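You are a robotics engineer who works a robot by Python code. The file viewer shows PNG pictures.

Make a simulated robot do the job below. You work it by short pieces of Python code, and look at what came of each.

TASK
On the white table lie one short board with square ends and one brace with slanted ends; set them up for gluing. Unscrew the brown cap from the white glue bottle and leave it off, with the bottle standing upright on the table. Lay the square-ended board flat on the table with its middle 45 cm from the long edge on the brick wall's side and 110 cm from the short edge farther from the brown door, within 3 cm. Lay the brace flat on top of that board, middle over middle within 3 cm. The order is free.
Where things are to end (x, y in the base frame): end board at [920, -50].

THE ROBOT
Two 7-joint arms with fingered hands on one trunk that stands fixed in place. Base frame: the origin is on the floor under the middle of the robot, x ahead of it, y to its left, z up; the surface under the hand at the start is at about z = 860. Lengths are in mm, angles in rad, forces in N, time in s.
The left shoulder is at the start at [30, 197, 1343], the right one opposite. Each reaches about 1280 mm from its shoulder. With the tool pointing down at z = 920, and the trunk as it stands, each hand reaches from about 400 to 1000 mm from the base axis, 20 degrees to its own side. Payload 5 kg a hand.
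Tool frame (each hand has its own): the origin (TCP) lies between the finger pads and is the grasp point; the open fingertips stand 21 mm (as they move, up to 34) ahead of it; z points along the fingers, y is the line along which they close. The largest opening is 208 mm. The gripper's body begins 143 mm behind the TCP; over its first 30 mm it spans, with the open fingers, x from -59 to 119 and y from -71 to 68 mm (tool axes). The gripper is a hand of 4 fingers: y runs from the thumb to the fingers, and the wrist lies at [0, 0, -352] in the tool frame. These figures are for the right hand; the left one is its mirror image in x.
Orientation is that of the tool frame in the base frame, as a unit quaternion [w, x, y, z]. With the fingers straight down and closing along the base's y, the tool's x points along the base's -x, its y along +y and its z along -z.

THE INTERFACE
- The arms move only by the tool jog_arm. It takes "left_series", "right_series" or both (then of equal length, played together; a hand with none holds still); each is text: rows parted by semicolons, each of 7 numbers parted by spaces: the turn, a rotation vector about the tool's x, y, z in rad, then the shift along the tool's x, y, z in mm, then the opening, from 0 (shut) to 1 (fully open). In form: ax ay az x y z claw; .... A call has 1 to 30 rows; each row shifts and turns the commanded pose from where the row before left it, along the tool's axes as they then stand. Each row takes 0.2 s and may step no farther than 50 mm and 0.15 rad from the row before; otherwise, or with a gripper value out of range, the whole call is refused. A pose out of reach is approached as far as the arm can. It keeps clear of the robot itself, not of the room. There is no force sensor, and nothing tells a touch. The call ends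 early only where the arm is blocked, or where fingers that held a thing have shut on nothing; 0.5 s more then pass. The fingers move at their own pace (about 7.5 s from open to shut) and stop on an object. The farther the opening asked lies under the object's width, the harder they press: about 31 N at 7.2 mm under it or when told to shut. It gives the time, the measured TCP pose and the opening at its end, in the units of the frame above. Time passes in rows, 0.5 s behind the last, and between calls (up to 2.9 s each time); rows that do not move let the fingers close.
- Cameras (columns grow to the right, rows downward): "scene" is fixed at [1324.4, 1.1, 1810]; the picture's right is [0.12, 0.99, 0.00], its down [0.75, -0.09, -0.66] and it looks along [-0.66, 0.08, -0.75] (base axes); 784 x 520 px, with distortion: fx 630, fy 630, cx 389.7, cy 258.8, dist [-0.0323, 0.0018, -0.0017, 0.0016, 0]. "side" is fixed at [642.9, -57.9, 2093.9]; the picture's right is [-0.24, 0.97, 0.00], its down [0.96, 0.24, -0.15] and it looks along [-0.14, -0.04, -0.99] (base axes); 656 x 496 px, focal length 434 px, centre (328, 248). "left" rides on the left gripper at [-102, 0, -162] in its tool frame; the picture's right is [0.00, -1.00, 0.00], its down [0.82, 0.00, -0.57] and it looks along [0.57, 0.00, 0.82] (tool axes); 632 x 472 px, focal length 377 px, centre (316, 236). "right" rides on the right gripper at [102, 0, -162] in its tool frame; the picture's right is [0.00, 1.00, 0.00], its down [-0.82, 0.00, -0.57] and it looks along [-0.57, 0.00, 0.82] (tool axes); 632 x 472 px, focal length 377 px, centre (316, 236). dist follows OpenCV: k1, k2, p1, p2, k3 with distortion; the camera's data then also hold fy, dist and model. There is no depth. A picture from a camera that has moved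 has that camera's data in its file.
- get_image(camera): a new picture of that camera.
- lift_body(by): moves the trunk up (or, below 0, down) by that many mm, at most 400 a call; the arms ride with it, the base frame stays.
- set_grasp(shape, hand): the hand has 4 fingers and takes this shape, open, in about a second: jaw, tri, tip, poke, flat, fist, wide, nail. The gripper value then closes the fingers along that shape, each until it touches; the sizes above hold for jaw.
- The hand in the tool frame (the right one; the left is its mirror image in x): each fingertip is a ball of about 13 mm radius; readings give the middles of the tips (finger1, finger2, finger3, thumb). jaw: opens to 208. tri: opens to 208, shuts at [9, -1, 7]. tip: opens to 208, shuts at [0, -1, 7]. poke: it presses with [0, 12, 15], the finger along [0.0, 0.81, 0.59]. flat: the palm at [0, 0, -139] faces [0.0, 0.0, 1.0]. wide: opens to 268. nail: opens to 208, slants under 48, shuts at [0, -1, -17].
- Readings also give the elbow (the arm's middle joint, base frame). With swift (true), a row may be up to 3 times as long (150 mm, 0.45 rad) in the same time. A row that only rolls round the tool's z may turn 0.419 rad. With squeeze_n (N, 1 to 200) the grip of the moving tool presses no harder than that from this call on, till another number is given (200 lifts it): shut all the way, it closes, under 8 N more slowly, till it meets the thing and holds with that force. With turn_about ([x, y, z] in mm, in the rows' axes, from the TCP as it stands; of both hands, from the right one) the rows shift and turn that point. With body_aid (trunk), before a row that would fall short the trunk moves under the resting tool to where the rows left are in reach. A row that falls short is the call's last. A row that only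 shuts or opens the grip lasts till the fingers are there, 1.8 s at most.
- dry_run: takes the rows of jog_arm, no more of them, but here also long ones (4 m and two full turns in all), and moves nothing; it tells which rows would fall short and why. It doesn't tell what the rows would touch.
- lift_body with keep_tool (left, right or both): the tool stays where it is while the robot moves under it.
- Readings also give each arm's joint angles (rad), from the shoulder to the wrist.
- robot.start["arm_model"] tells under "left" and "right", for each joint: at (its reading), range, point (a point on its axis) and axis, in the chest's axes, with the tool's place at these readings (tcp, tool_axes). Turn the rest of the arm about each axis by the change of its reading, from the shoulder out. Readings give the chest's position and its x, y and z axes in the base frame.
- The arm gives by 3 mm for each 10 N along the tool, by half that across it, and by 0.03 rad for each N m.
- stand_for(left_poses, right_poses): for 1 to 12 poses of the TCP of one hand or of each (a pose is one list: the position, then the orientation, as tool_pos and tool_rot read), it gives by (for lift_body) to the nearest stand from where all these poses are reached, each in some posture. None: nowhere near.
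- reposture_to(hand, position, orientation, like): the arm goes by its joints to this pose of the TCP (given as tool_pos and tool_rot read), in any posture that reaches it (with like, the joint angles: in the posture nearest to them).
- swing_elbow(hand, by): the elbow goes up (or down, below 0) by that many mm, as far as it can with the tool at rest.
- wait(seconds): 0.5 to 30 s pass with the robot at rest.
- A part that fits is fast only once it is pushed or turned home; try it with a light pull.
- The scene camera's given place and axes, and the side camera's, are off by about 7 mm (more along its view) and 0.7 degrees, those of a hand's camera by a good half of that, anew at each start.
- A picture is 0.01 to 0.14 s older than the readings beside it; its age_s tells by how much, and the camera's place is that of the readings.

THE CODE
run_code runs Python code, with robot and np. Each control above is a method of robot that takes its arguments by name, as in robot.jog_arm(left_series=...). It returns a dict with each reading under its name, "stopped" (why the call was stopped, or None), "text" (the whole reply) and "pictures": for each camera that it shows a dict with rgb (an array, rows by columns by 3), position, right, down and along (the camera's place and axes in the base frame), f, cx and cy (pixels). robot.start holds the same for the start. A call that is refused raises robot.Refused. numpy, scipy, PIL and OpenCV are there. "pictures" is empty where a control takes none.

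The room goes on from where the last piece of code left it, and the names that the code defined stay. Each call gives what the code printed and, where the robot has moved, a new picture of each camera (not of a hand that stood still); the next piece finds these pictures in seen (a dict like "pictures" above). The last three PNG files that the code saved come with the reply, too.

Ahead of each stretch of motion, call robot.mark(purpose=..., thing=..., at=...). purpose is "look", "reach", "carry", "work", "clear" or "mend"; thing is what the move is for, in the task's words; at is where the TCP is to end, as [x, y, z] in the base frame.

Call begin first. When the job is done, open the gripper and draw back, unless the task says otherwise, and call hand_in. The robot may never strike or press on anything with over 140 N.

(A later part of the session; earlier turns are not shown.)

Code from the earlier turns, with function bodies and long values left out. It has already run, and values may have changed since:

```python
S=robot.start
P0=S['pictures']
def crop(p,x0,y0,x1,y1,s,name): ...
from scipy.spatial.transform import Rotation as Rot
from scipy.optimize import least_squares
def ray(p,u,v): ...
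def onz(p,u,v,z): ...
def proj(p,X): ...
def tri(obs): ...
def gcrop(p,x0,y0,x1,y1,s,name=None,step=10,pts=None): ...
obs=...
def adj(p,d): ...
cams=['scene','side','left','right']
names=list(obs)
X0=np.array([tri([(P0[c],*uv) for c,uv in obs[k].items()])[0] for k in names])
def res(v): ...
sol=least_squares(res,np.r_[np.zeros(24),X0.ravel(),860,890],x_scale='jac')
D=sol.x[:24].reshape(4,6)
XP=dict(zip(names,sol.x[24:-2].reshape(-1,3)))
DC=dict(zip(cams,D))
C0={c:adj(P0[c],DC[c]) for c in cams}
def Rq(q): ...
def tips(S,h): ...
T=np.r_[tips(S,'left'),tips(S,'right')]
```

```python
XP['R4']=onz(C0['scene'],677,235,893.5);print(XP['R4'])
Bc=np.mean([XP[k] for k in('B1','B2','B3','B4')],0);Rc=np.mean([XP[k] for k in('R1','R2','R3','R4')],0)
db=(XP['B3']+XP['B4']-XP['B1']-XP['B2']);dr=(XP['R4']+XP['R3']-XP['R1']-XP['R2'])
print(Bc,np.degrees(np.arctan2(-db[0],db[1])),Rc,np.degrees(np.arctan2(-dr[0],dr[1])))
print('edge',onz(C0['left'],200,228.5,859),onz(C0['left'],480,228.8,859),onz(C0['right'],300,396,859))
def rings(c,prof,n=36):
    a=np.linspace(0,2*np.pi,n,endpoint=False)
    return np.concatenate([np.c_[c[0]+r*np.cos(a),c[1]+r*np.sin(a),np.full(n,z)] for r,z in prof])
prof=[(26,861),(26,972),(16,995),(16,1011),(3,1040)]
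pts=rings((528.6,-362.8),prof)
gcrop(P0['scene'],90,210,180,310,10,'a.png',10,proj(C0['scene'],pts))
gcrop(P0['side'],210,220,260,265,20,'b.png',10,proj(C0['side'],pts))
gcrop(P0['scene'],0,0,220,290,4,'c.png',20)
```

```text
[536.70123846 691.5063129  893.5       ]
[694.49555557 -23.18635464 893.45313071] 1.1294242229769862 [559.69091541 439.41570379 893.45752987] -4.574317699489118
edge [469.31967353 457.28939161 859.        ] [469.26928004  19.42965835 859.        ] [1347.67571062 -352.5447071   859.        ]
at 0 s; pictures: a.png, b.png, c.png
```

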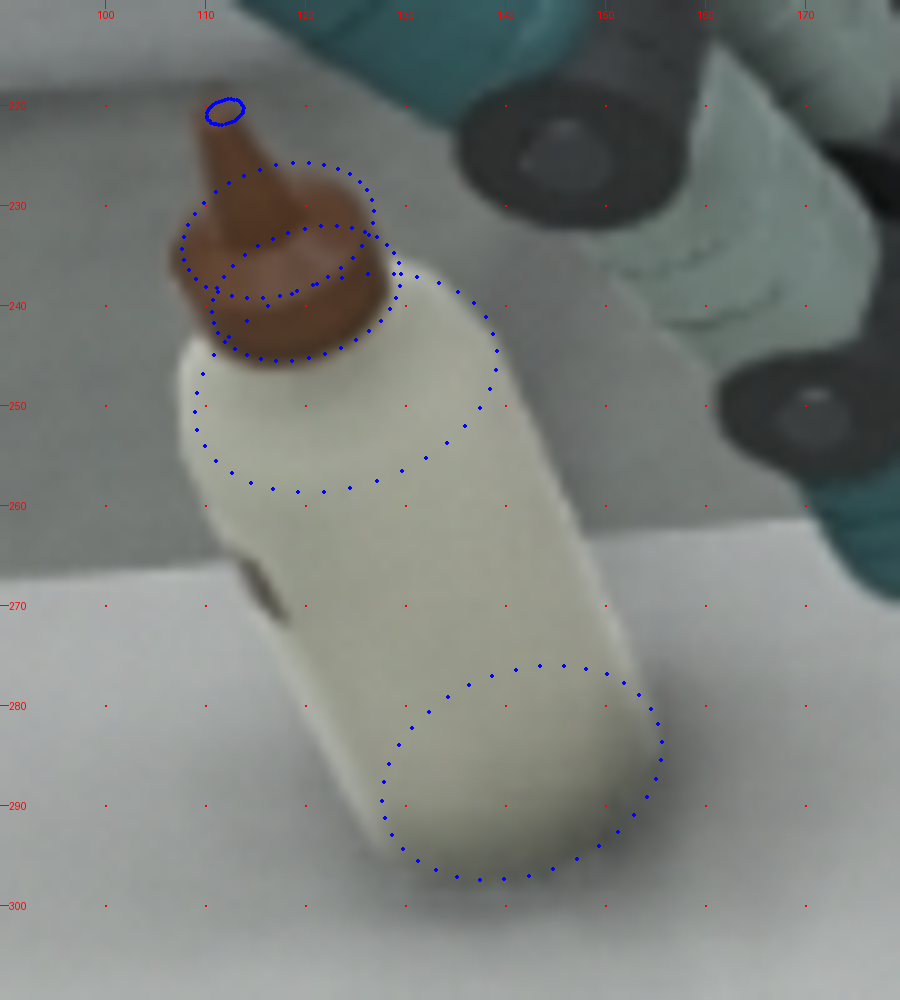

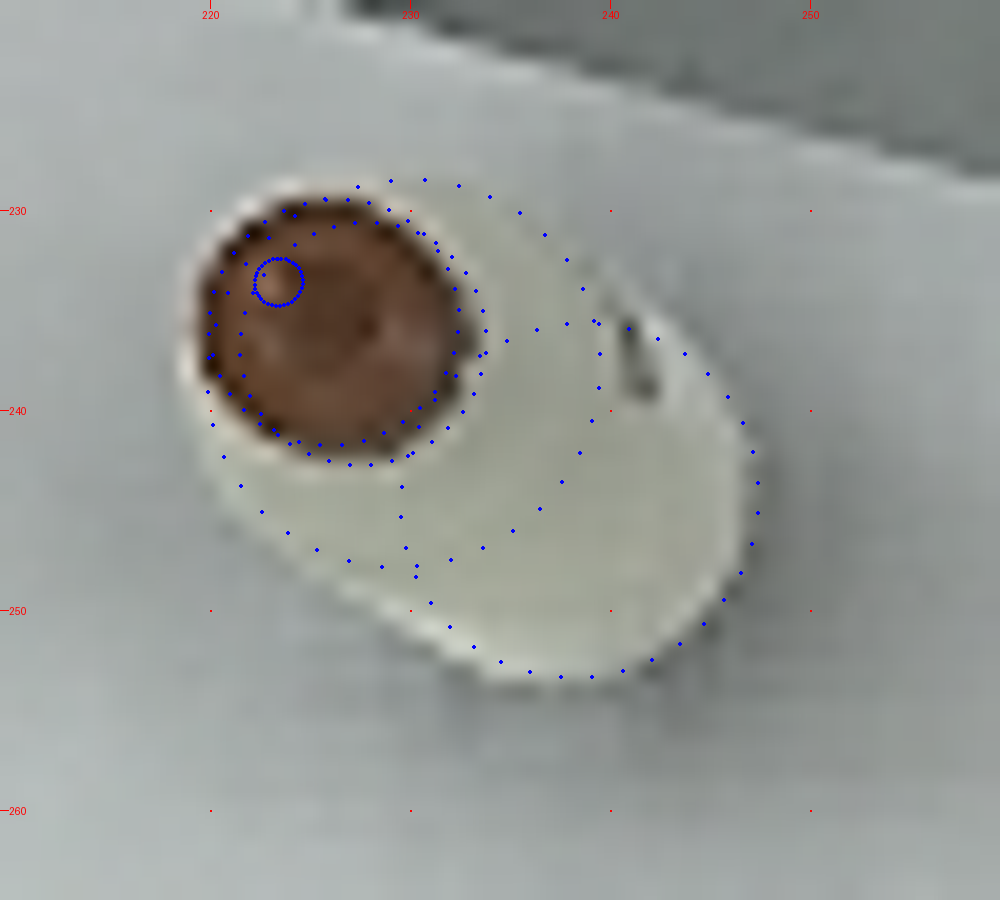

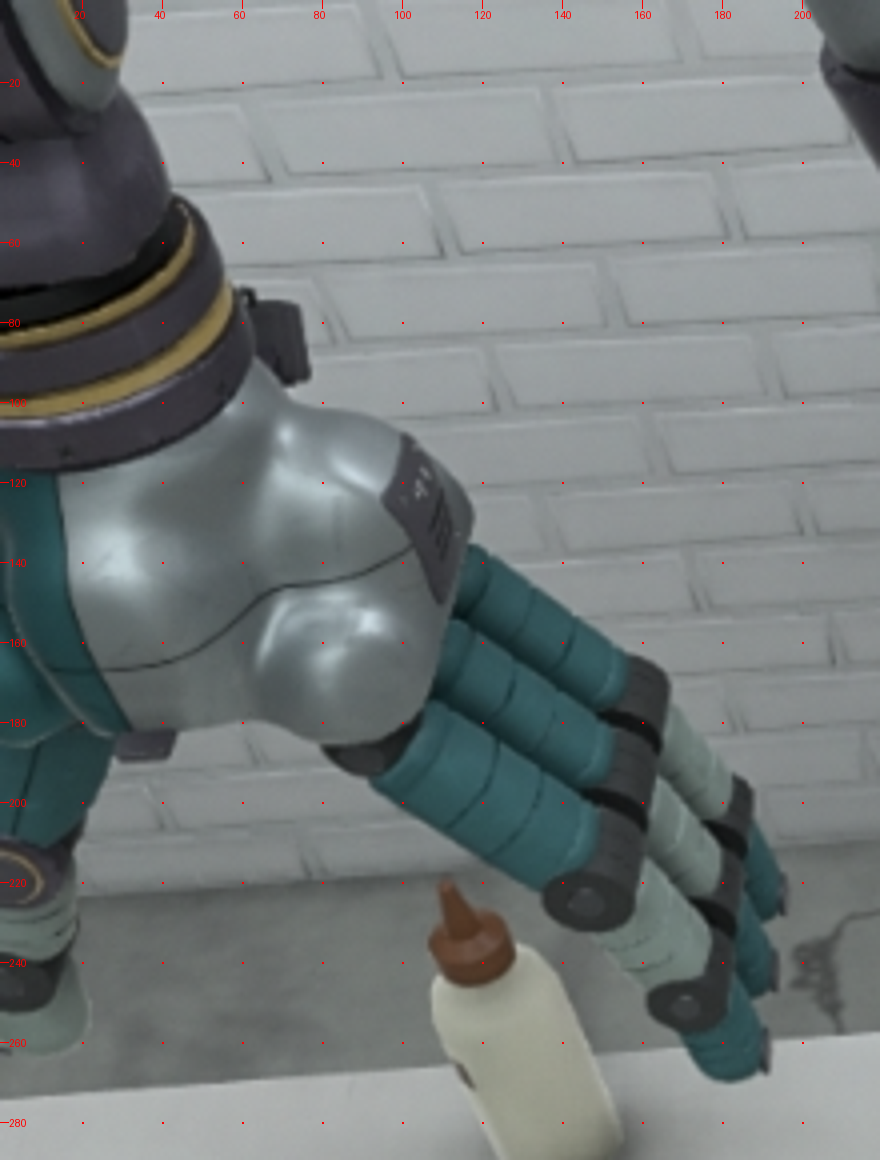

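```python
from scipy.spatial.transform import Slerp
from scipy.interpolate import PchipInterpolator
ST=dict(S)
def upd(r):
    ST.update({k:v for k,v in r.items() if k!='pictures'});return r
def pose(h): return np.array(ST[h+'_tool_pos'],float),Rq(ST[h+'_tool_rot'])
def qw(R):
    q=R.as_quat();return [float(q[3]),float(q[0]),float(q[1]),float(q[2])]
RD=Rot.from_matrix(np.array([[0,1,0],[1,0,0],[0,0,-1.]]).T)  # down, fingers far, thumb near
def down(yaw): return Rot.from_euler('z',yaw,degrees=True)*RD
def torows(p0,R0,PP,RR,cl):
    rows=[];cl=np.broadcast_to(cl,len(PP))
    for p,R,c in zip(PP,RR,cl):
        rows.append(np.r_[(R0.inv()*R).as_rotvec(),R0.inv().apply(p-p0),c]);p0,R0=p,R
    return np.array(rows)
def txt(rows): return '; '.join(' '.join(f'{v:.5f}' for v in r) for r in rows)
def ease(n,a=3,b=3):
    w=np.minimum(1,np.minimum((np.arange(n)+1)/(a+1),(n-np.arange(n))/(b+1)));return np.cumsum(w)/w.sum()
def curve(pts,rad=60):
    pts=[np.array(p,float) for p in pts];out=[pts[0]]
    for a,b,c in zip(pts,pts[1:],pts[2:]):
        la,lc=np.linalg.norm(a-b),np.linalg.norm(c-b)
        ra=min(rad,la*(.75 if a is pts[0] else .5));rc=min(rad,lc*(.75 if c is pts[-1] else .5))
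        A=b+(a-b)*ra/la;C=b+(c-b)*rc/lc
        out+=[(1-t)**2*A+2*t*(1-t)*b+t*t*C for t in np.linspace(0,1,20)]
    out.append(pts[-1]);out=np.array(out)
    s=np.r_[0,np.cumsum(np.linalg.norm(np.diff(out,axis=0),axis=1)+1e-9)]
    return (lambda t:np.stack([np.interp(t*s[-1],s,out[:,i]) for i in range(3)],-1)),s[-1]
def path(h,pts,R1,claw,n,rspan=(0,1),rad=60,a=3,b=3,start=None):
    p0,R0=start if start is not None else pose(h)
    f,L=curve([p0]+list(pts),rad);t=ease(n,a,b)
    tr=np.clip((t-rspan[0])/(rspan[1]-rspan[0]),0,1)
    rv=(R0.inv()*R1).as_rotvec()
    rows=torows(p0,R0,f(t),[R0*Rot.from_rotvec(rv*x) for x in tr],claw)
    m=(np.linalg.norm(rows[:,:3],axis=1).max(),np.linalg.norm(rows[:,3:6],axis=1).max())
    assert m[0]<=.149 and m[1]<=49.5,m
    return rows
def show(r,hs=('left','right')):
    print('t',r['time'],'stopped',r['stopped'])
    for h in hs:
        print(h,ST[h+'_tool_pos'],ST[h+'_tool_rot'],'w',ST[h+'_gripper_width'],'\n  tips',ST[h+'_fingertips'],'\n  q',ST[h+'_joint angles'],'elbow',ST[h+'_elbow'])
def jog(left=None,right=None,**k):
    a={}
    if left is not None:a['left_series']=txt(left)
    if right is not None:a['right_series']=txt(right)
    r=upd(robot.jog_arm(**a,**k));show(r,[h for h,v in(('left',left),('right',right)) if v is not None]);return r
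def sideR(az,tilt):  # left hand, fingers pointing to azimuth az, tilted down, camera up
    a,t=np.radians([az,tilt]);z=np.array([np.cos(a)*np.cos(t),np.sin(a)*np.cos(t),-np.sin(t)]);y=np.array([-np.sin(a),np.cos(a),0])
    return Rot.from_matrix(np.array([np.cross(y,z),y,z]).T)
def dry(h,L):
    rows=torows(*pose(h),[np.array(p,float) for p,R in L],[R for p,R in L],.6)
    r=robot.dry_run(**{h+'_series':txt(rows)});print(r['text']);return r
r=dry('right',[((694,-23,980),down(1.1)),((694,-23,895),down(1.1)),((694,-23,950),down(1.1)),((920,-50,950),down(0)),((920,-50,895),down(0)),((920,-50,1000),down(0)),((530,-364,1120),down(-120)),((530,-364,1010),down(-120)),((530,-364,1010),down(0)),((530,-364,1010),down(120))])
r=dry('left',[((560,439,980),down(-4.6)),((560,439,895),down(-4.6)),((560,439,980),down(-4.6)),((920,-50,990),down(0)),((920,-50,930),down(0)),((920,-50,1020),down(0)),((550,-260,970),sideR(-100,15)),((530,-364,925),sideR(-100,15))])
print(r.keys())
```

```text
every row is in reach
right fingertips at the last pose, as now bent (base frame): [[437.0, -282.0, 1002.0], [469.0, -263.0, 1002.0], [501.0, -245.0, 1002.0], [587.0, -467.0, 1005.0]]
every row is in reach
left fingertips at the last pose, as now bent (base frame): [[640.0, -402.0, 960.0], [642.0, -392.0, 925.0], [643.0, -383.0, 889.0], [409.0, -349.0, 926.0]]
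dict_keys(['stopped', 'text', 'every row is in reach', 'left fingertips at the last pose, as now bent (base frame)', 'pictures'])
at 0 s; pictures: scene, side
```

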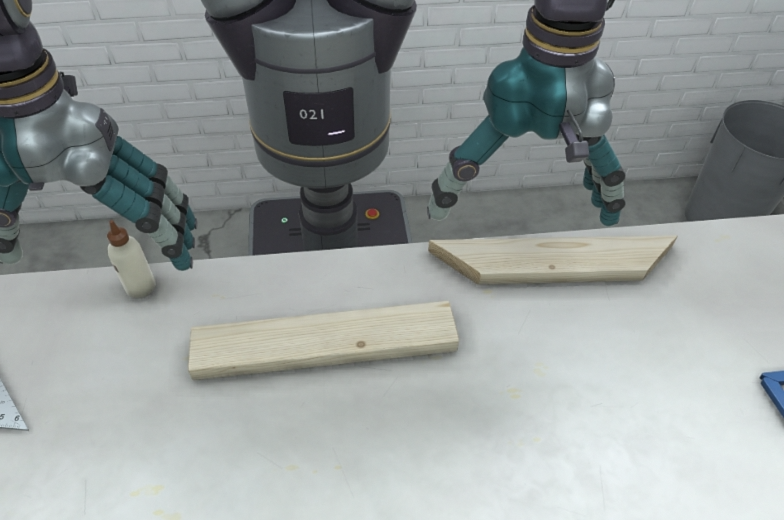

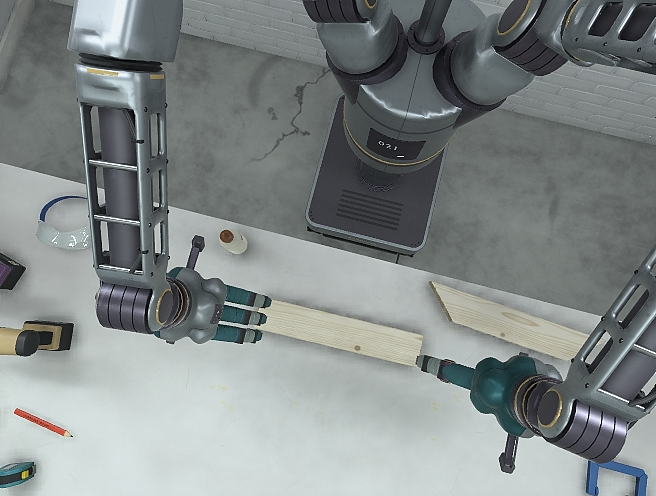

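```python
rr=path('right',[(694.5,-23,1070),(694.5,-23,970)],down(1.1),.6,16,rspan=(0,.92),rad=90)
rl=path('left',[(559.5,439,1080),(559.5,439,970)],down(-4.6),.6,16,rspan=(0,.92),rad=90)
robot.mark(purpose='reach',thing='square-ended board (right hand) and brace (left hand)',at=[694.5,-23,970])
r=jog(left=rl,right=rr)
```

```text
t 4.4 stopped None
left [558.8, 438.8, 971.7] [-0.001, 0.735, 0.678, -0.001] w 124.5 
  tips [[-36.9, 74.5, 9.3], [-0.9, 74.8, 9.3], [36.4, 74.8, 9.1], [0.3, -78.9, 5.4]] 
  q [0.454, 0.513, 0.049, 1.986, -0.649, 0.595, 0.044] elbow [276.3, 442.1, 1677.2]
right [692.8, -23.6, 972.2] [0.0, 0.701, 0.713, 0.001] w 123.9 
  tips [[37.2, 74.9, 8.1], [-0.2, 74.6, 7.8], [-36.7, 74.8, 8.4], [-0.9, -78.4, 5.8]] 
  q [-0.504, 0.922, -0.384, 1.681, -0.054, 0.663, 0.279] elbow [390.9, -113.2, 1646.1]
at 4 s; pictures: scene, right, left, side
```

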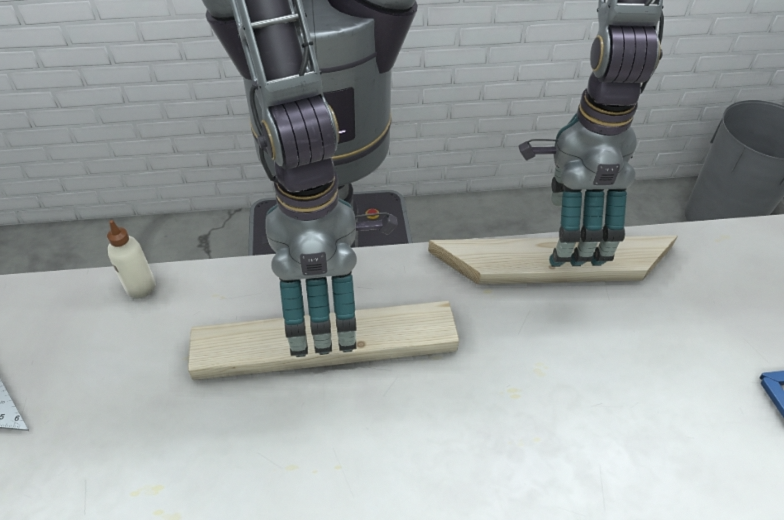

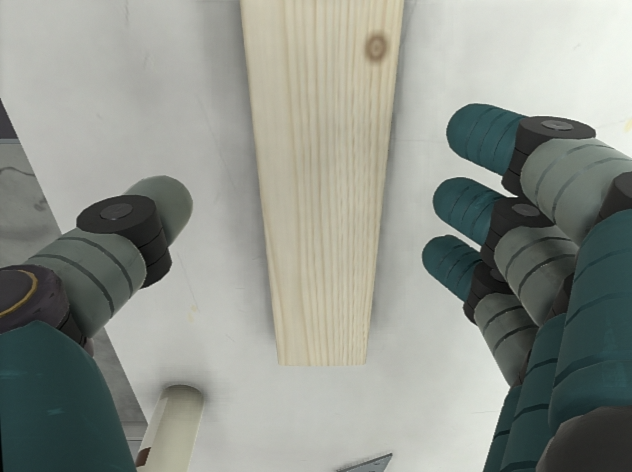

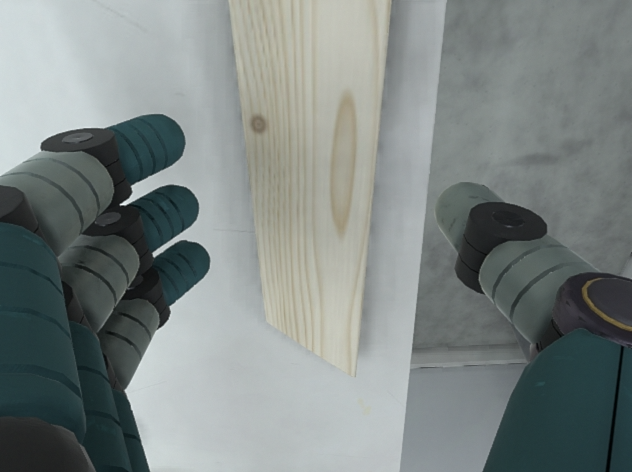

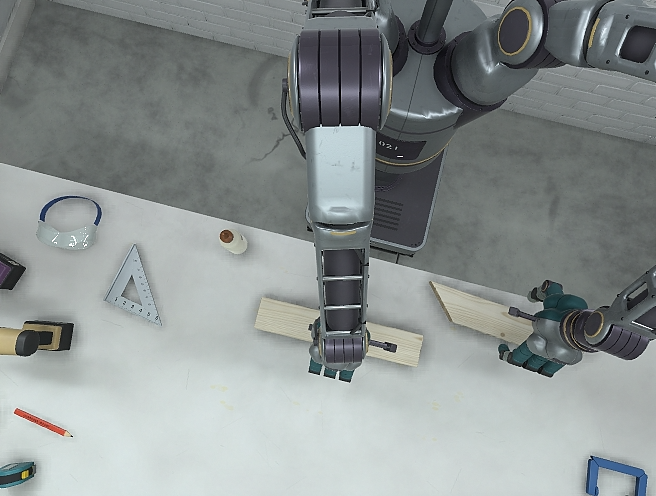

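```python
P1=dict(seen);C1={c:adj(P1[c],DC[c]) for c in cams}
gcrop(P1['right'],120,0,440,472,3,'a.png',20,proj(C1['right'],[XP[k] for k in('B1','B2','BK','tSq')]+list(rings((529.5,-363.7),[(27,860)]))))
gcrop(P1['left'],200,80,460,400,4,'b.png',20,proj(C1['left'],[XP[k] for k in('R3','R4','RK')]+[(469.3,y,859) for y in range(400,700,30)]))
```

```text
at 4 s; pictures: a.png, b.png
```

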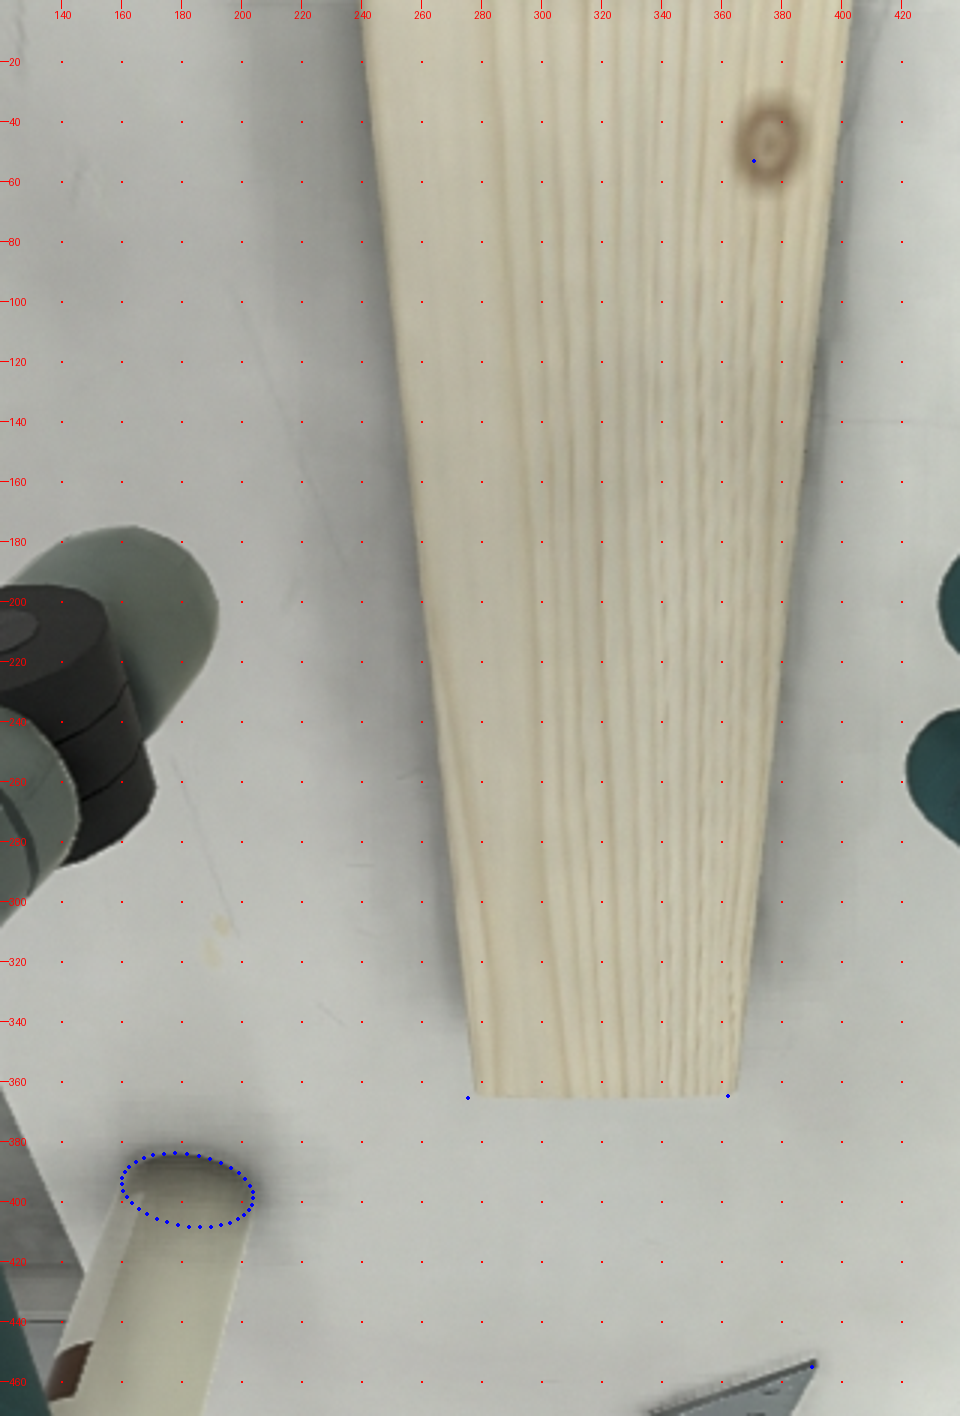

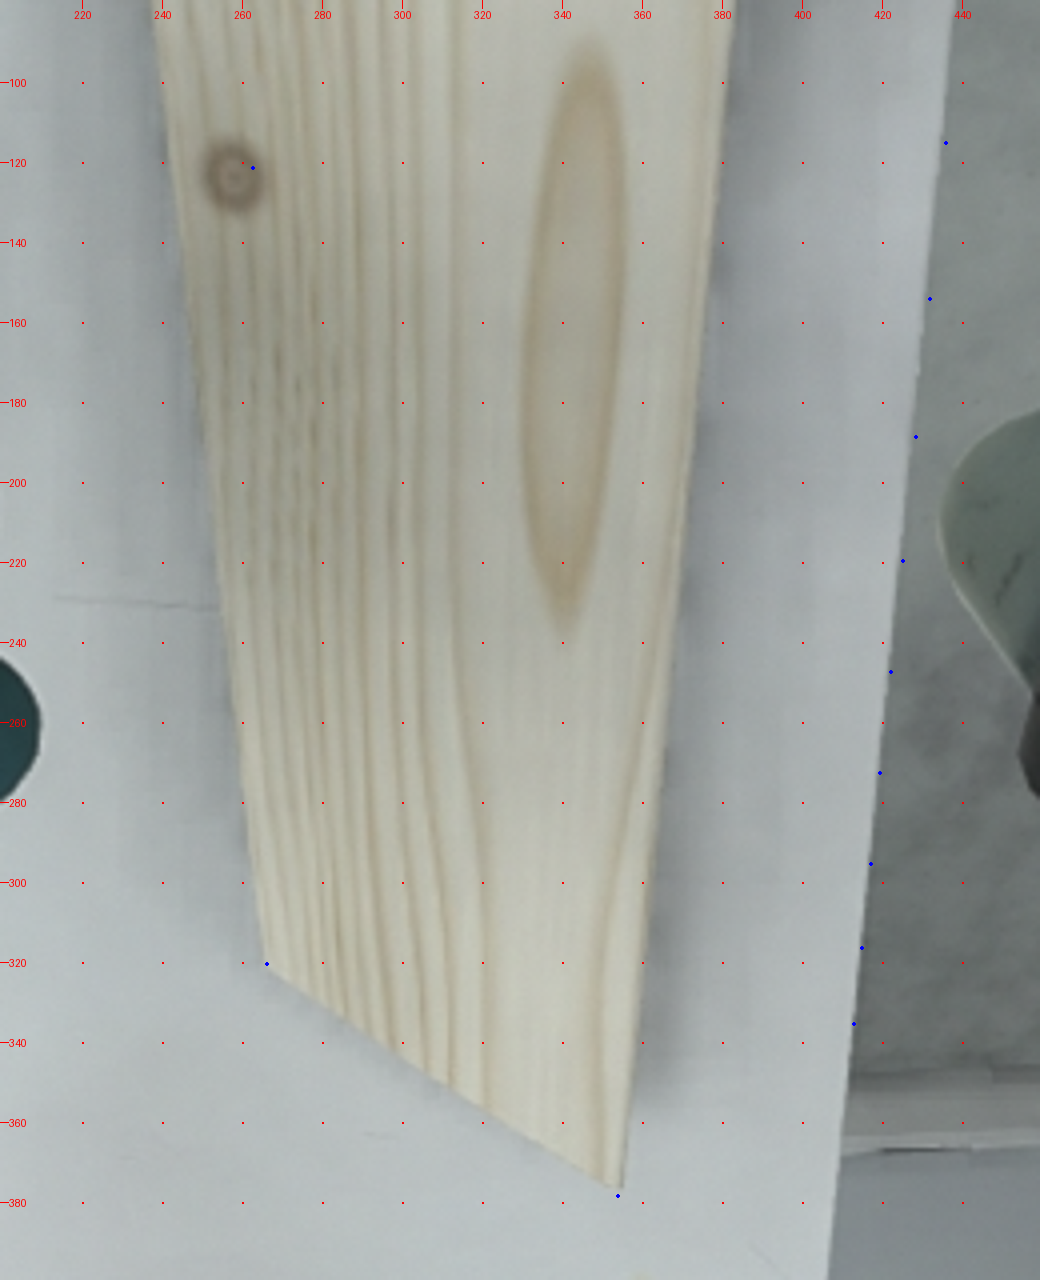

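```python
FR={'scene':(P0['scene'],'scene'),'side':(P0['side'],'side'),'left':(P0['left'],'left'),'right':(P0['right'],'right'),'l1':(P1['left'],'left'),'r1':(P1['right'],'right')}
obs['B1']['r1']=(278,365);obs['B2']['r1']=(365,364.5);obs['BK']['r1']=(375.7,47.3);obs['tSq']['r1']=(391.3,453.3)
obs['R3']['l1']=(265.5,321);obs['RK']['l1']=(258,123.7);obs['R4']=dict(scene=(677,235),l1=(354.5,377))
def BA():
    global DC,XP,CF,ZT,ZB
    names=list(obs);hf=[f for f in FR if FR[f][1] in('left','right')];nh=len(hf)
    X0=np.array([tri([(FR[c][0],*uv) for c,uv in obs[k].items()])[0] for k in names])
    def cam(v):
        D=dict(zip(cams,v[:24].reshape(4,6)));E=dict(zip(hf,v[26:26+6*nh].reshape(-1,6)))
        return {f:adj(p,D[c]+E.get(f,0)) for f,(p,c) in FR.items()}
    def res(v):
        C=cam(v);zt,zb=v[24:26];X=v[26+6*nh:].reshape(-1,3);r=[]
        for k,x in zip(names,X):
            for c,uv in obs[k].items(): r+=list((proj(C[c],x)[0]-uv)/0.6)
            if k[0]=='t': r.append((x[2]-zt-(3 if k in('tSq','tPen') else 0))/(2 if k in('tSq','tPen','tB2','tB4','tR2') else .3))
            if k[0] in 'BR': r.append((x[2]-zb)/.3)
        for i,d in enumerate(v[:24].reshape(4,6)):
            s=1 if i<2 else .55
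            r+=list(d[:3]/(0.008*s))+list(d[3:]/(np.array([5,5,8])*s))
        for e in v[26:26+6*nh].reshape(-1,6): r+=list(e[:3]/.002)+list(e[3:]/.6)
        r.append((zt-860)/4);return np.array(r)
    sol=least_squares(res,np.r_[np.zeros(24),860,895,np.zeros(6*nh),X0.ravel()],x_scale='jac')
    v=sol.x;DC=dict(zip(cams,v[:24].reshape(4,6)));XP=dict(zip(names,v[26+6*nh:].reshape(-1,3)));CF=cam(v);ZT,ZB=v[24:26]
    np.set_printoptions(suppress=True);print(v[:24].reshape(4,6).round(4),ZT,ZB,sol.cost)
BA()
for k in XP:print(k,XP[k].round(1))
Bc=np.mean([XP[k] for k in('B1','B2','B3','B4')],0);Rc=np.mean([XP[k] for k in('R1','R2','R3','R4')],0)
db=(XP['B3']+XP['B4']-XP['B1']-XP['B2']);dr=(XP['R4']+XP['R3']-XP['R1']-XP['R2'])
print(Bc,np.degrees(np.arctan2(-db[0],db[1])),Rc,np.degrees(np.arctan2(-dr[0],dr[1])))
```

```text
[[ -0.0069   0.0145  -0.0099  -0.0103   0.4858   9.2978]
 [ -0.0069  -0.0058  -0.0066  -1.2965   3.9343 -10.7348]
 [ -0.0038  -0.0023   0.0035   0.6156  -0.1271   0.1795]
 [ -0.0047   0.0019  -0.0019  -0.6166   2.8498   4.4397]] 859.520814407282 894.7839503412973 23.010759950677652
B1 [ 658.3 -252.2  894.8]
B2 [ 745.9 -249.9  894.8]
B3 [648.4 204.1 894.8]
B4 [735.6 205.9 894.8]
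BK [725.9  38.1 894.9]
R1 [498.1 193.6 894.8]
R2 [592.8 275.2 894.8]
R3 [616.  595.9 894.8]
RK [591.8 413.2 894.9]
tB2 [ 745.3 -250.8  860.8]
tB4 [734.8 206.1 860.7]
tR2 [590.5 275.5 860.7]
tY [608.6 289.3 859.5]
tSq [ 812.  -505.1  861.8]
tPen [1153.  -652.2  862.8]
tY1 [ 932.4 -322.2  859.5]
tY2 [ 964.4 -283.7  859.5]
tS1 [ 902.6 -399.8  859.5]
tS2 [ 957.6 -391.4  859.5]
tS3 [1074.6 -252.9  859.5]
Tip [ 531.8 -362.6 1040.5]
R4 [536.1 689.6 894.7]
[697.05819249 -23.04076252 894.78250236] 1.2620811497080477 [560.73221713 438.59554651 894.74365512] -4.28900923824424
at 4 s; pictures: none, as the robot has not moved
```

```python
def hold(c,n=1): return np.array([[0,0,0,0,0,0,c]]*n,float)
rr=path('right',[(697,-23,930),(697,-23,887)],down(1.25),.6,6,a=1,b=3)
rl=path('left',[(560.7,438.6,930),(560.7,438.6,887)],down(-4.3),.6,6,a=1,b=3)
robot.mark(purpose='reach',thing='square-ended board (right hand) and brace (left hand)',at=[697,-23,887])
r=jog(left=rl,right=rr)
assert r['stopped'] is None and abs(pose('right')[0][2]-886)<4 and abs(pose('left')[0][2]-886)<4
r=jog(left=hold(.35),right=hold(.35))
```

```text
t 6.1 stopped None
left [560.3, 437.5, 886.3] [-0.001, 0.735, 0.678, -0.001] w 124.5 
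  tips [[-36.9, 74.5, 9.3], [-0.9, 74.8, 9.3], [36.4, 74.8, 9.1], [0.3, -78.9, 5.4]] 
  q [0.436, 0.663, -0.028, 1.958, -0.717, 0.461, 0.103] elbow [325.6, 446.7, 1624.3]
right [697.0, -21.9, 886.8] [0.001, 0.698, 0.716, 0.0] w 123.9 
  tips [[37.2, 74.9, 8.1], [-0.2, 74.6, 7.8], [-36.7, 74.8, 8.4], [-0.9, -78.4, 5.8]] 
  q [-0.45, 1.054, -0.363, 1.642, -0.051, 0.56, 0.269] elbow [428.3, -102.8, 1591.3]
t 7.5 stopped None
left [559.2, 438.8, 885.8] [0.0, 0.735, 0.678, -0.001] w 84.5 
  tips [[-36.3, 55.3, 7.8], [-0.3, 54.6, 7.6], [37.0, 54.8, 8.7], [-0.5, -55.9, 5.0]] 
  q [0.435, 0.663, -0.03, 1.96, -0.719, 0.456, 0.105] elbow [326.7, 448.4, 1626.8]
right [697.0, -22.0, 886.3] [0.002, 0.698, 0.716, 0.001] w 83.6 
  tips [[36.7, 53.8, 8.2], [-0.5, 53.7, 7.7], [-36.6, 54.3, 7.6], [-0.2, -56.9, 4.6]] 
  q [-0.452, 1.052, -0.363, 1.644, -0.051, 0.557, 0.271] elbow [432.2, -100.1, 1593.9]
at 8 s; pictures: scene, right, left, side
```

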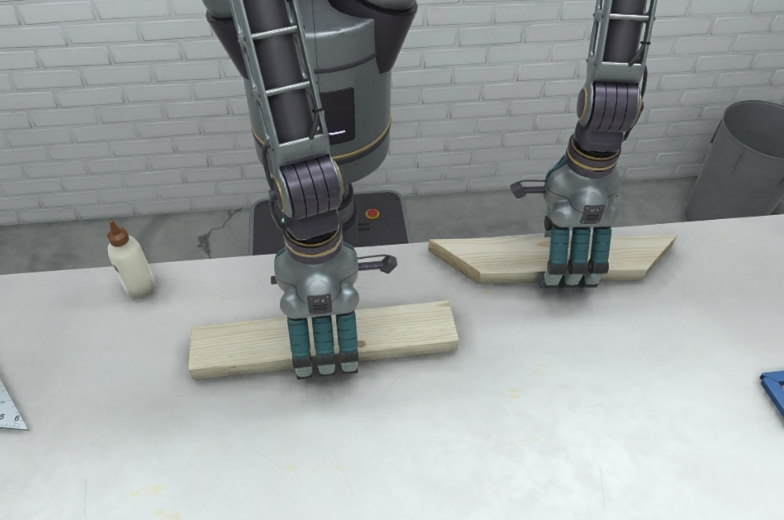

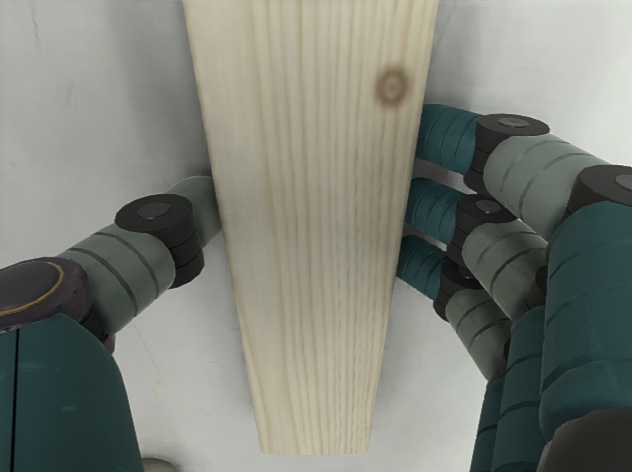

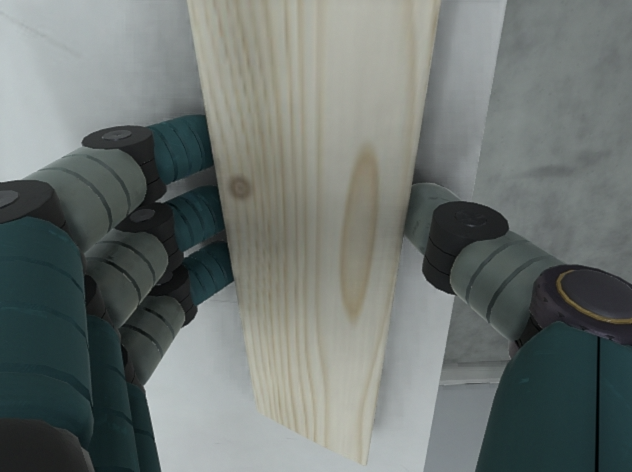

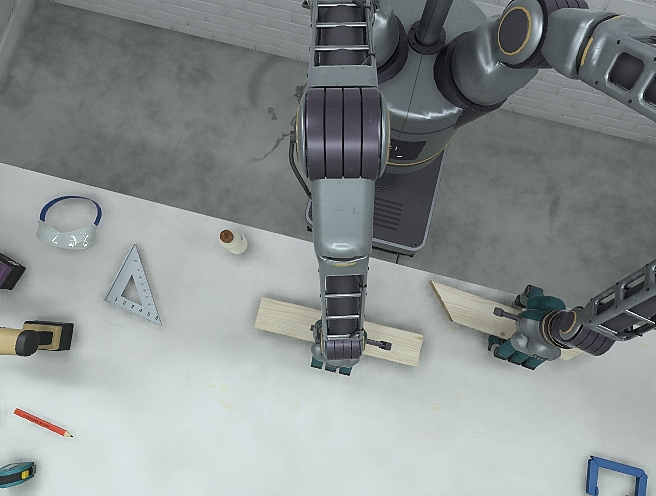

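```python
P2=dict(seen)
rr=path('right',[(697,-22,955),(920,-49,955),(920,-49,903)],down(0),.35,16,rad=45,a=4,b=4)
robot.mark(purpose='carry',thing='square-ended board',at=[920,-49,886])
r=jog(right=rr)
```

```text
t 9.7 stopped stopped in row 10 (right hand): the held thing left the tool; the commanded pose is now the measured one
right [836.4, -39.9, 954.8] [-0.006, 0.704, 0.71, -0.007] w 69.9 
  tips [[37.4, 49.1, 8.5], [0.0, 49.2, 8.2], [-37.5, 47.8, 7.7], [-0.1, -48.4, 5.8]] 
  q [-0.34, 1.148, -0.337, 1.148, -0.042, 0.948, 0.206] elbow [462.4, -121.6, 1543.7]
at 10 s; pictures: scene, right, side
```

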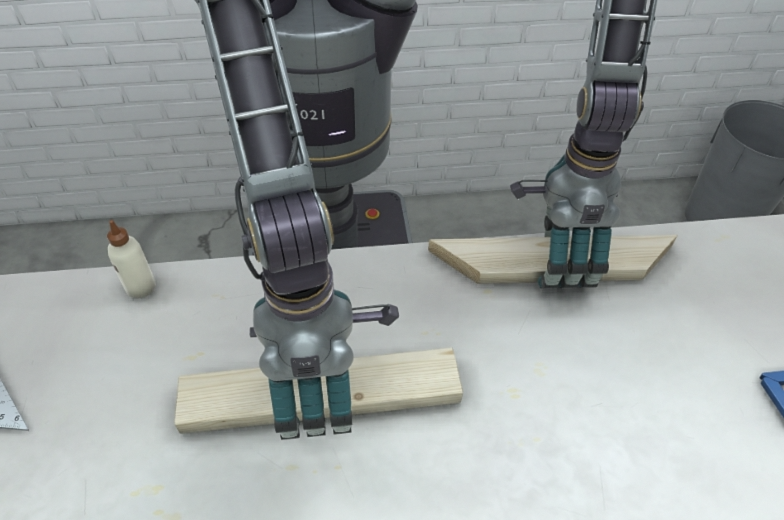

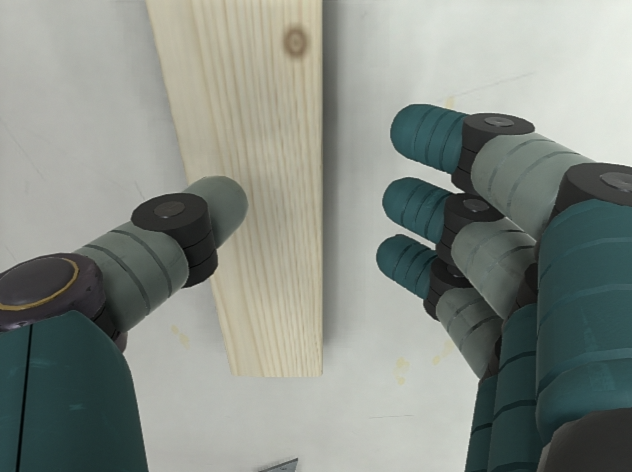

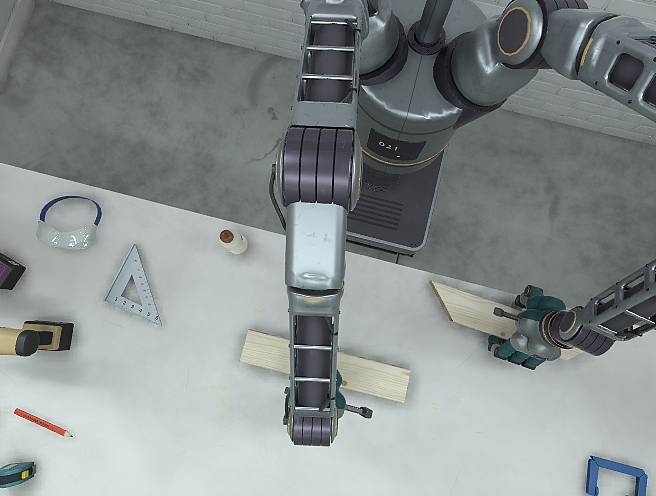

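```python
print(r['text'])
P3=dict(seen);C3={c:adj(P3[c],DC[c]) for c in P3}
print(list(P3))
pts=[onz(C3['scene'],u,v,895) for u,v in[(178.5,377),(175.5,423.5),(452.5,348.5),(462.5,392)]]
print(np.round(pts,1),np.mean(pts,0))
print([onz(C3['right'],u,v,895).round(1) for u,v in[(232,376),(322,377),(295,42)]])
print([onz(C3['side'],u,v,895).round(1) for u,v in[(247,330),(239,362),(411,370),(404,403)]])
C2={c:adj(P2[c],DC[c]) for c in P2}
gcrop(P2['right'],100,60,560,330,3,'a.png',20)
gcrop(P3['scene'],160,250,480,450,4,'b.png',20)
gcrop(P2['scene'],490,150,690,310,6,'c.png',20)
```

```text
time: 9.7
left_tool_pos: [559.7, 438.8, 886.0]
left_tool_rot: [0.0, 0.735, 0.678, 0.001]
left_gripper_width: 83.7
left_shape: jaw
left_fingertips: [[-37.9, 53.7, 8.3], [-0.4, 53.9, 8.2], [36.9, 54.3, 7.7], [-0.4, -56.9, 4.8]]
left_joint angles: [0.435, 0.66, -0.031, 1.963, -0.721, 0.452, 0.105]
left_elbow: [326.6, 447.2, 1627.3]
right_tool_pos: [836.4, -39.9, 954.8]
right_tool_rot: [-0.006, 0.704, 0.71, -0.007]
right_gripper_width: 69.9
right_shape: jaw
right_fingertips: [[37.4, 49.1, 8.5], [0.0, 49.2, 8.2], [-37.5, 47.8, 7.7], [-0.1, -48.4, 5.8]]
right_joint angles: [-0.34, 1.148, -0.337, 1.148, -0.042, 0.948, 0.206]
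right_elbow: [462.4, -121.6, 1543.7]
right joints allow a turn about the tool's z of: [3.316, -3.665]
trunk travel left (down, up): [-195.0, 295.0]
chest position: [6.8, 2.6, 1341.4]
chest axes: [[1.0, 0.0, -0.0054], [0.0, 1.0, -0.0015], [0.0054, 0.0015, 1.0]]
stopped in row 10 (right hand): the held thing left the tool; the commanded pose is now the measured one
['scene', 'right', 'left', 'side']
[[ 758.6 -264.1  895. ]
 [ 842.  -261.   895. ]
 [ 751.6  193.1  895. ]
 [ 835.3  194.   895. ]] [796.87472165 -34.49787396 895.        ]
[array([ 752.5, -263.4,  895. ]), array([ 839.5, -262.5,  895. ]), array([821.4,  26.9, 895. ])]
[array([ 757. , -265.1,  895. ]), array([ 844.6, -262.5,  895. ]), array([747.9, 193.5, 895. ]), array([836.1, 194.6, 895. ])]
at 10 s; pictures: a.png, b.png, c.png
```

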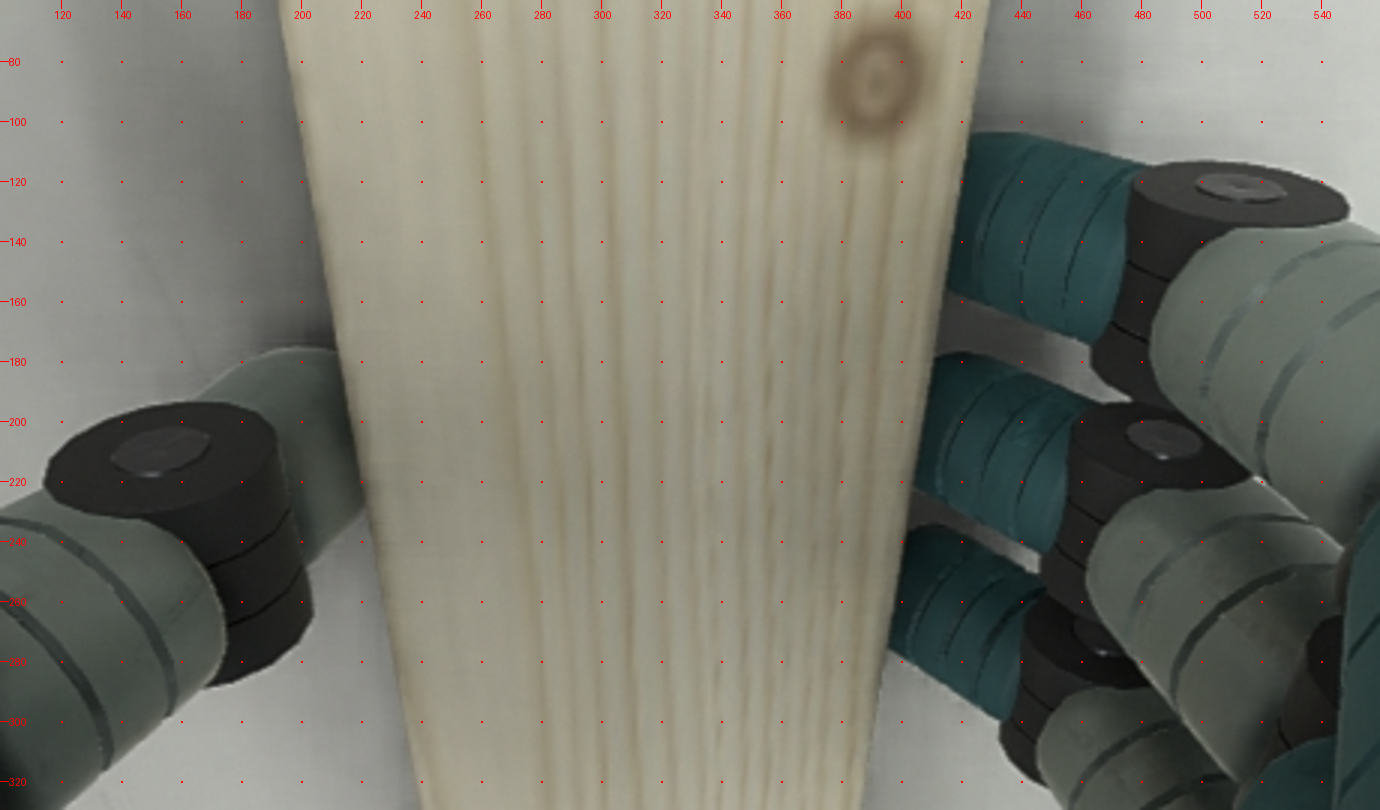

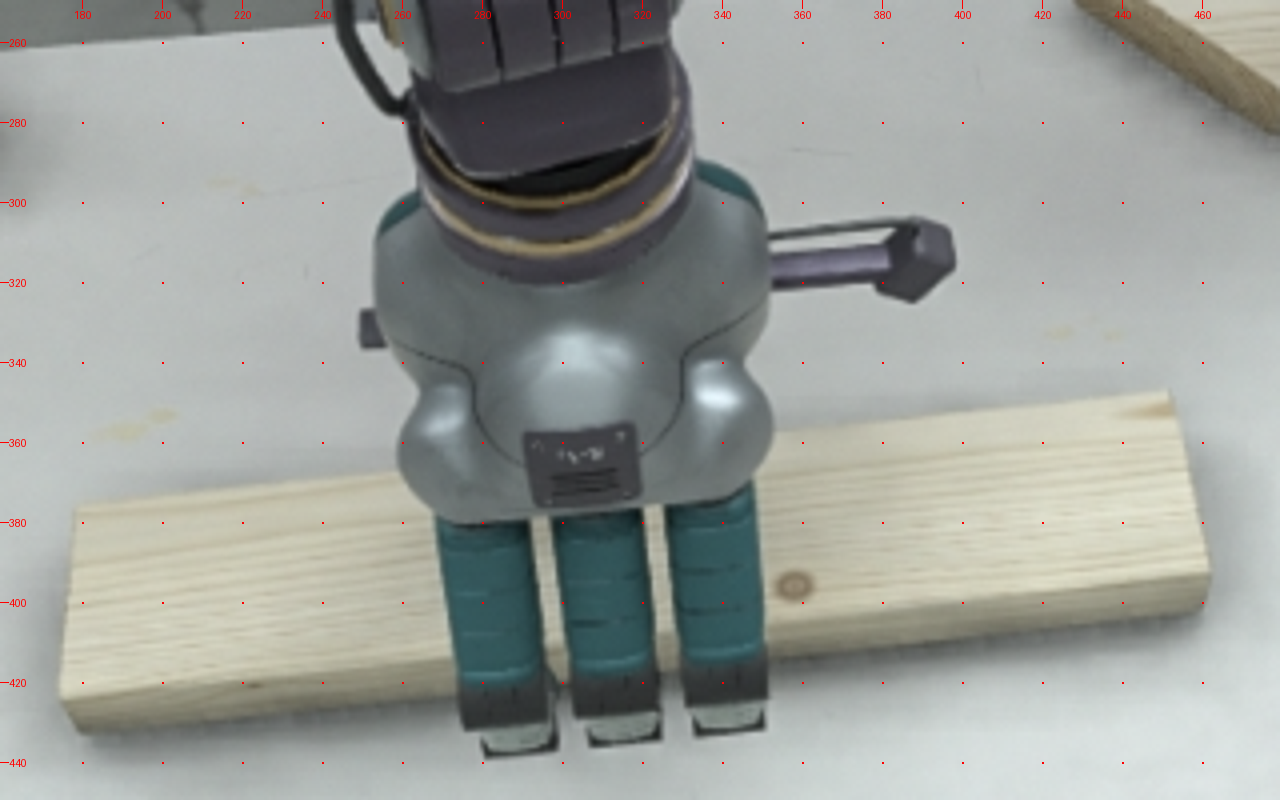

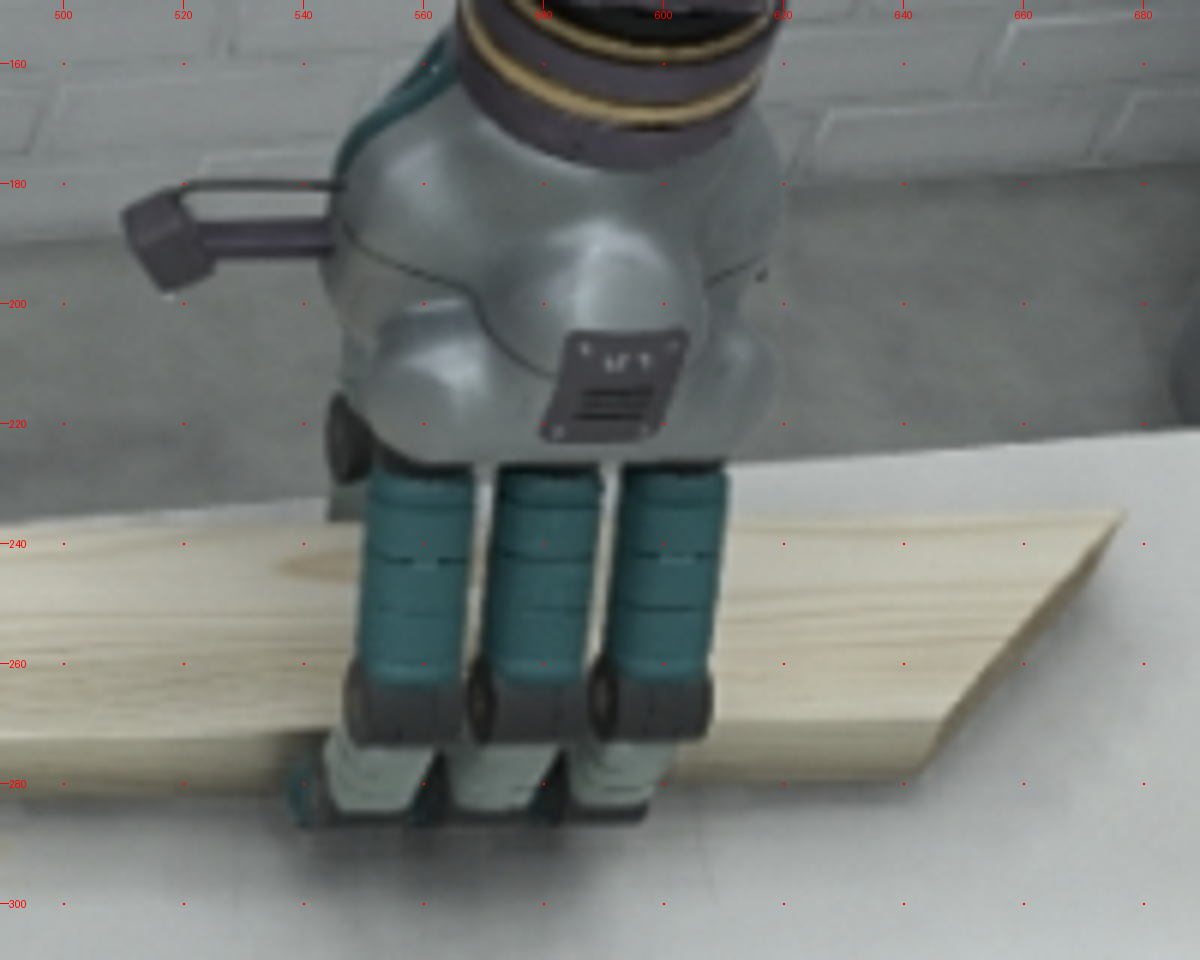

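```python
robot.mark(purpose='mend',thing='square-ended board',at=[797,-34.5,884])
rr=np.r_[path('right',[(797,-34.5,950),(797,-34.5,926)],down(1.0),.58,9,rad=20,a=2,b=0)]
r2=path('right',[(797,-34.5,884.5)],down(1.0),.58,4,a=0,b=2,start=(np.array([797,-34.5,926.]),down(1.0)))
r=jog(right=np.r_[rr,r2])
assert r['stopped'] is None and abs(pose('right')[0][2]-884.5)<3
r=jog(right=hold(0,1))
r=upd(robot.wait(seconds=1.0));show(r)
```

```text
t 12.8 stopped None
right [794.4, -35.6, 883.9] [-0.001, 0.701, 0.713, 0.001] w 120.4 
  tips [[36.9, 72.8, 7.4], [-0.8, 73.0, 8.4], [-36.9, 73.6, 8.9], [0.5, -75.7, 5.8]] 
  q [-0.347, 1.168, -0.333, 1.311, -0.049, 0.75, 0.222] elbow [464.7, -114.0, 1535.3]
t 15.1 stopped None
right [797.7, -35.2, 883.7] [0.0, 0.701, 0.713, 0.003] w 82.9 
  tips [[37.5, 54.4, 8.0], [0.0, 53.1, 7.8], [-37.8, 54.2, 7.7], [-0.2, -57.0, 4.9]] 
  q [-0.347, 1.166, -0.333, 1.314, -0.049, 0.745, 0.222] elbow [463.3, -118.1, 1530.3]
t 16.1 stopped None
left [559.6, 438.8, 886.0] [0.001, 0.734, 0.679, 0.0] w 83.7 
  tips [[-37.9, 53.7, 8.3], [-0.4, 53.9, 8.2], [36.9, 54.3, 7.7], [-0.4, -56.9, 4.8]] 
  q [0.436, 0.661, -0.03, 1.962, -0.719, 0.452, 0.103] elbow [327.3, 450.0, 1624.7]
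right [797.6, -35.2, 883.7] [0.001, 0.701, 0.713, 0.004] w 82.8 
  tips [[37.5, 54.4, 8.0], [0.0, 53.1, 7.8], [-37.8, 54.2, 7.7], [-0.2, -57.0, 4.9]] 
  q [-0.347, 1.166, -0.333, 1.316, -0.049, 0.744, 0.222] elbow [461.9, -114.8, 1531.6]
at 16 s; pictures: scene, right, side
```

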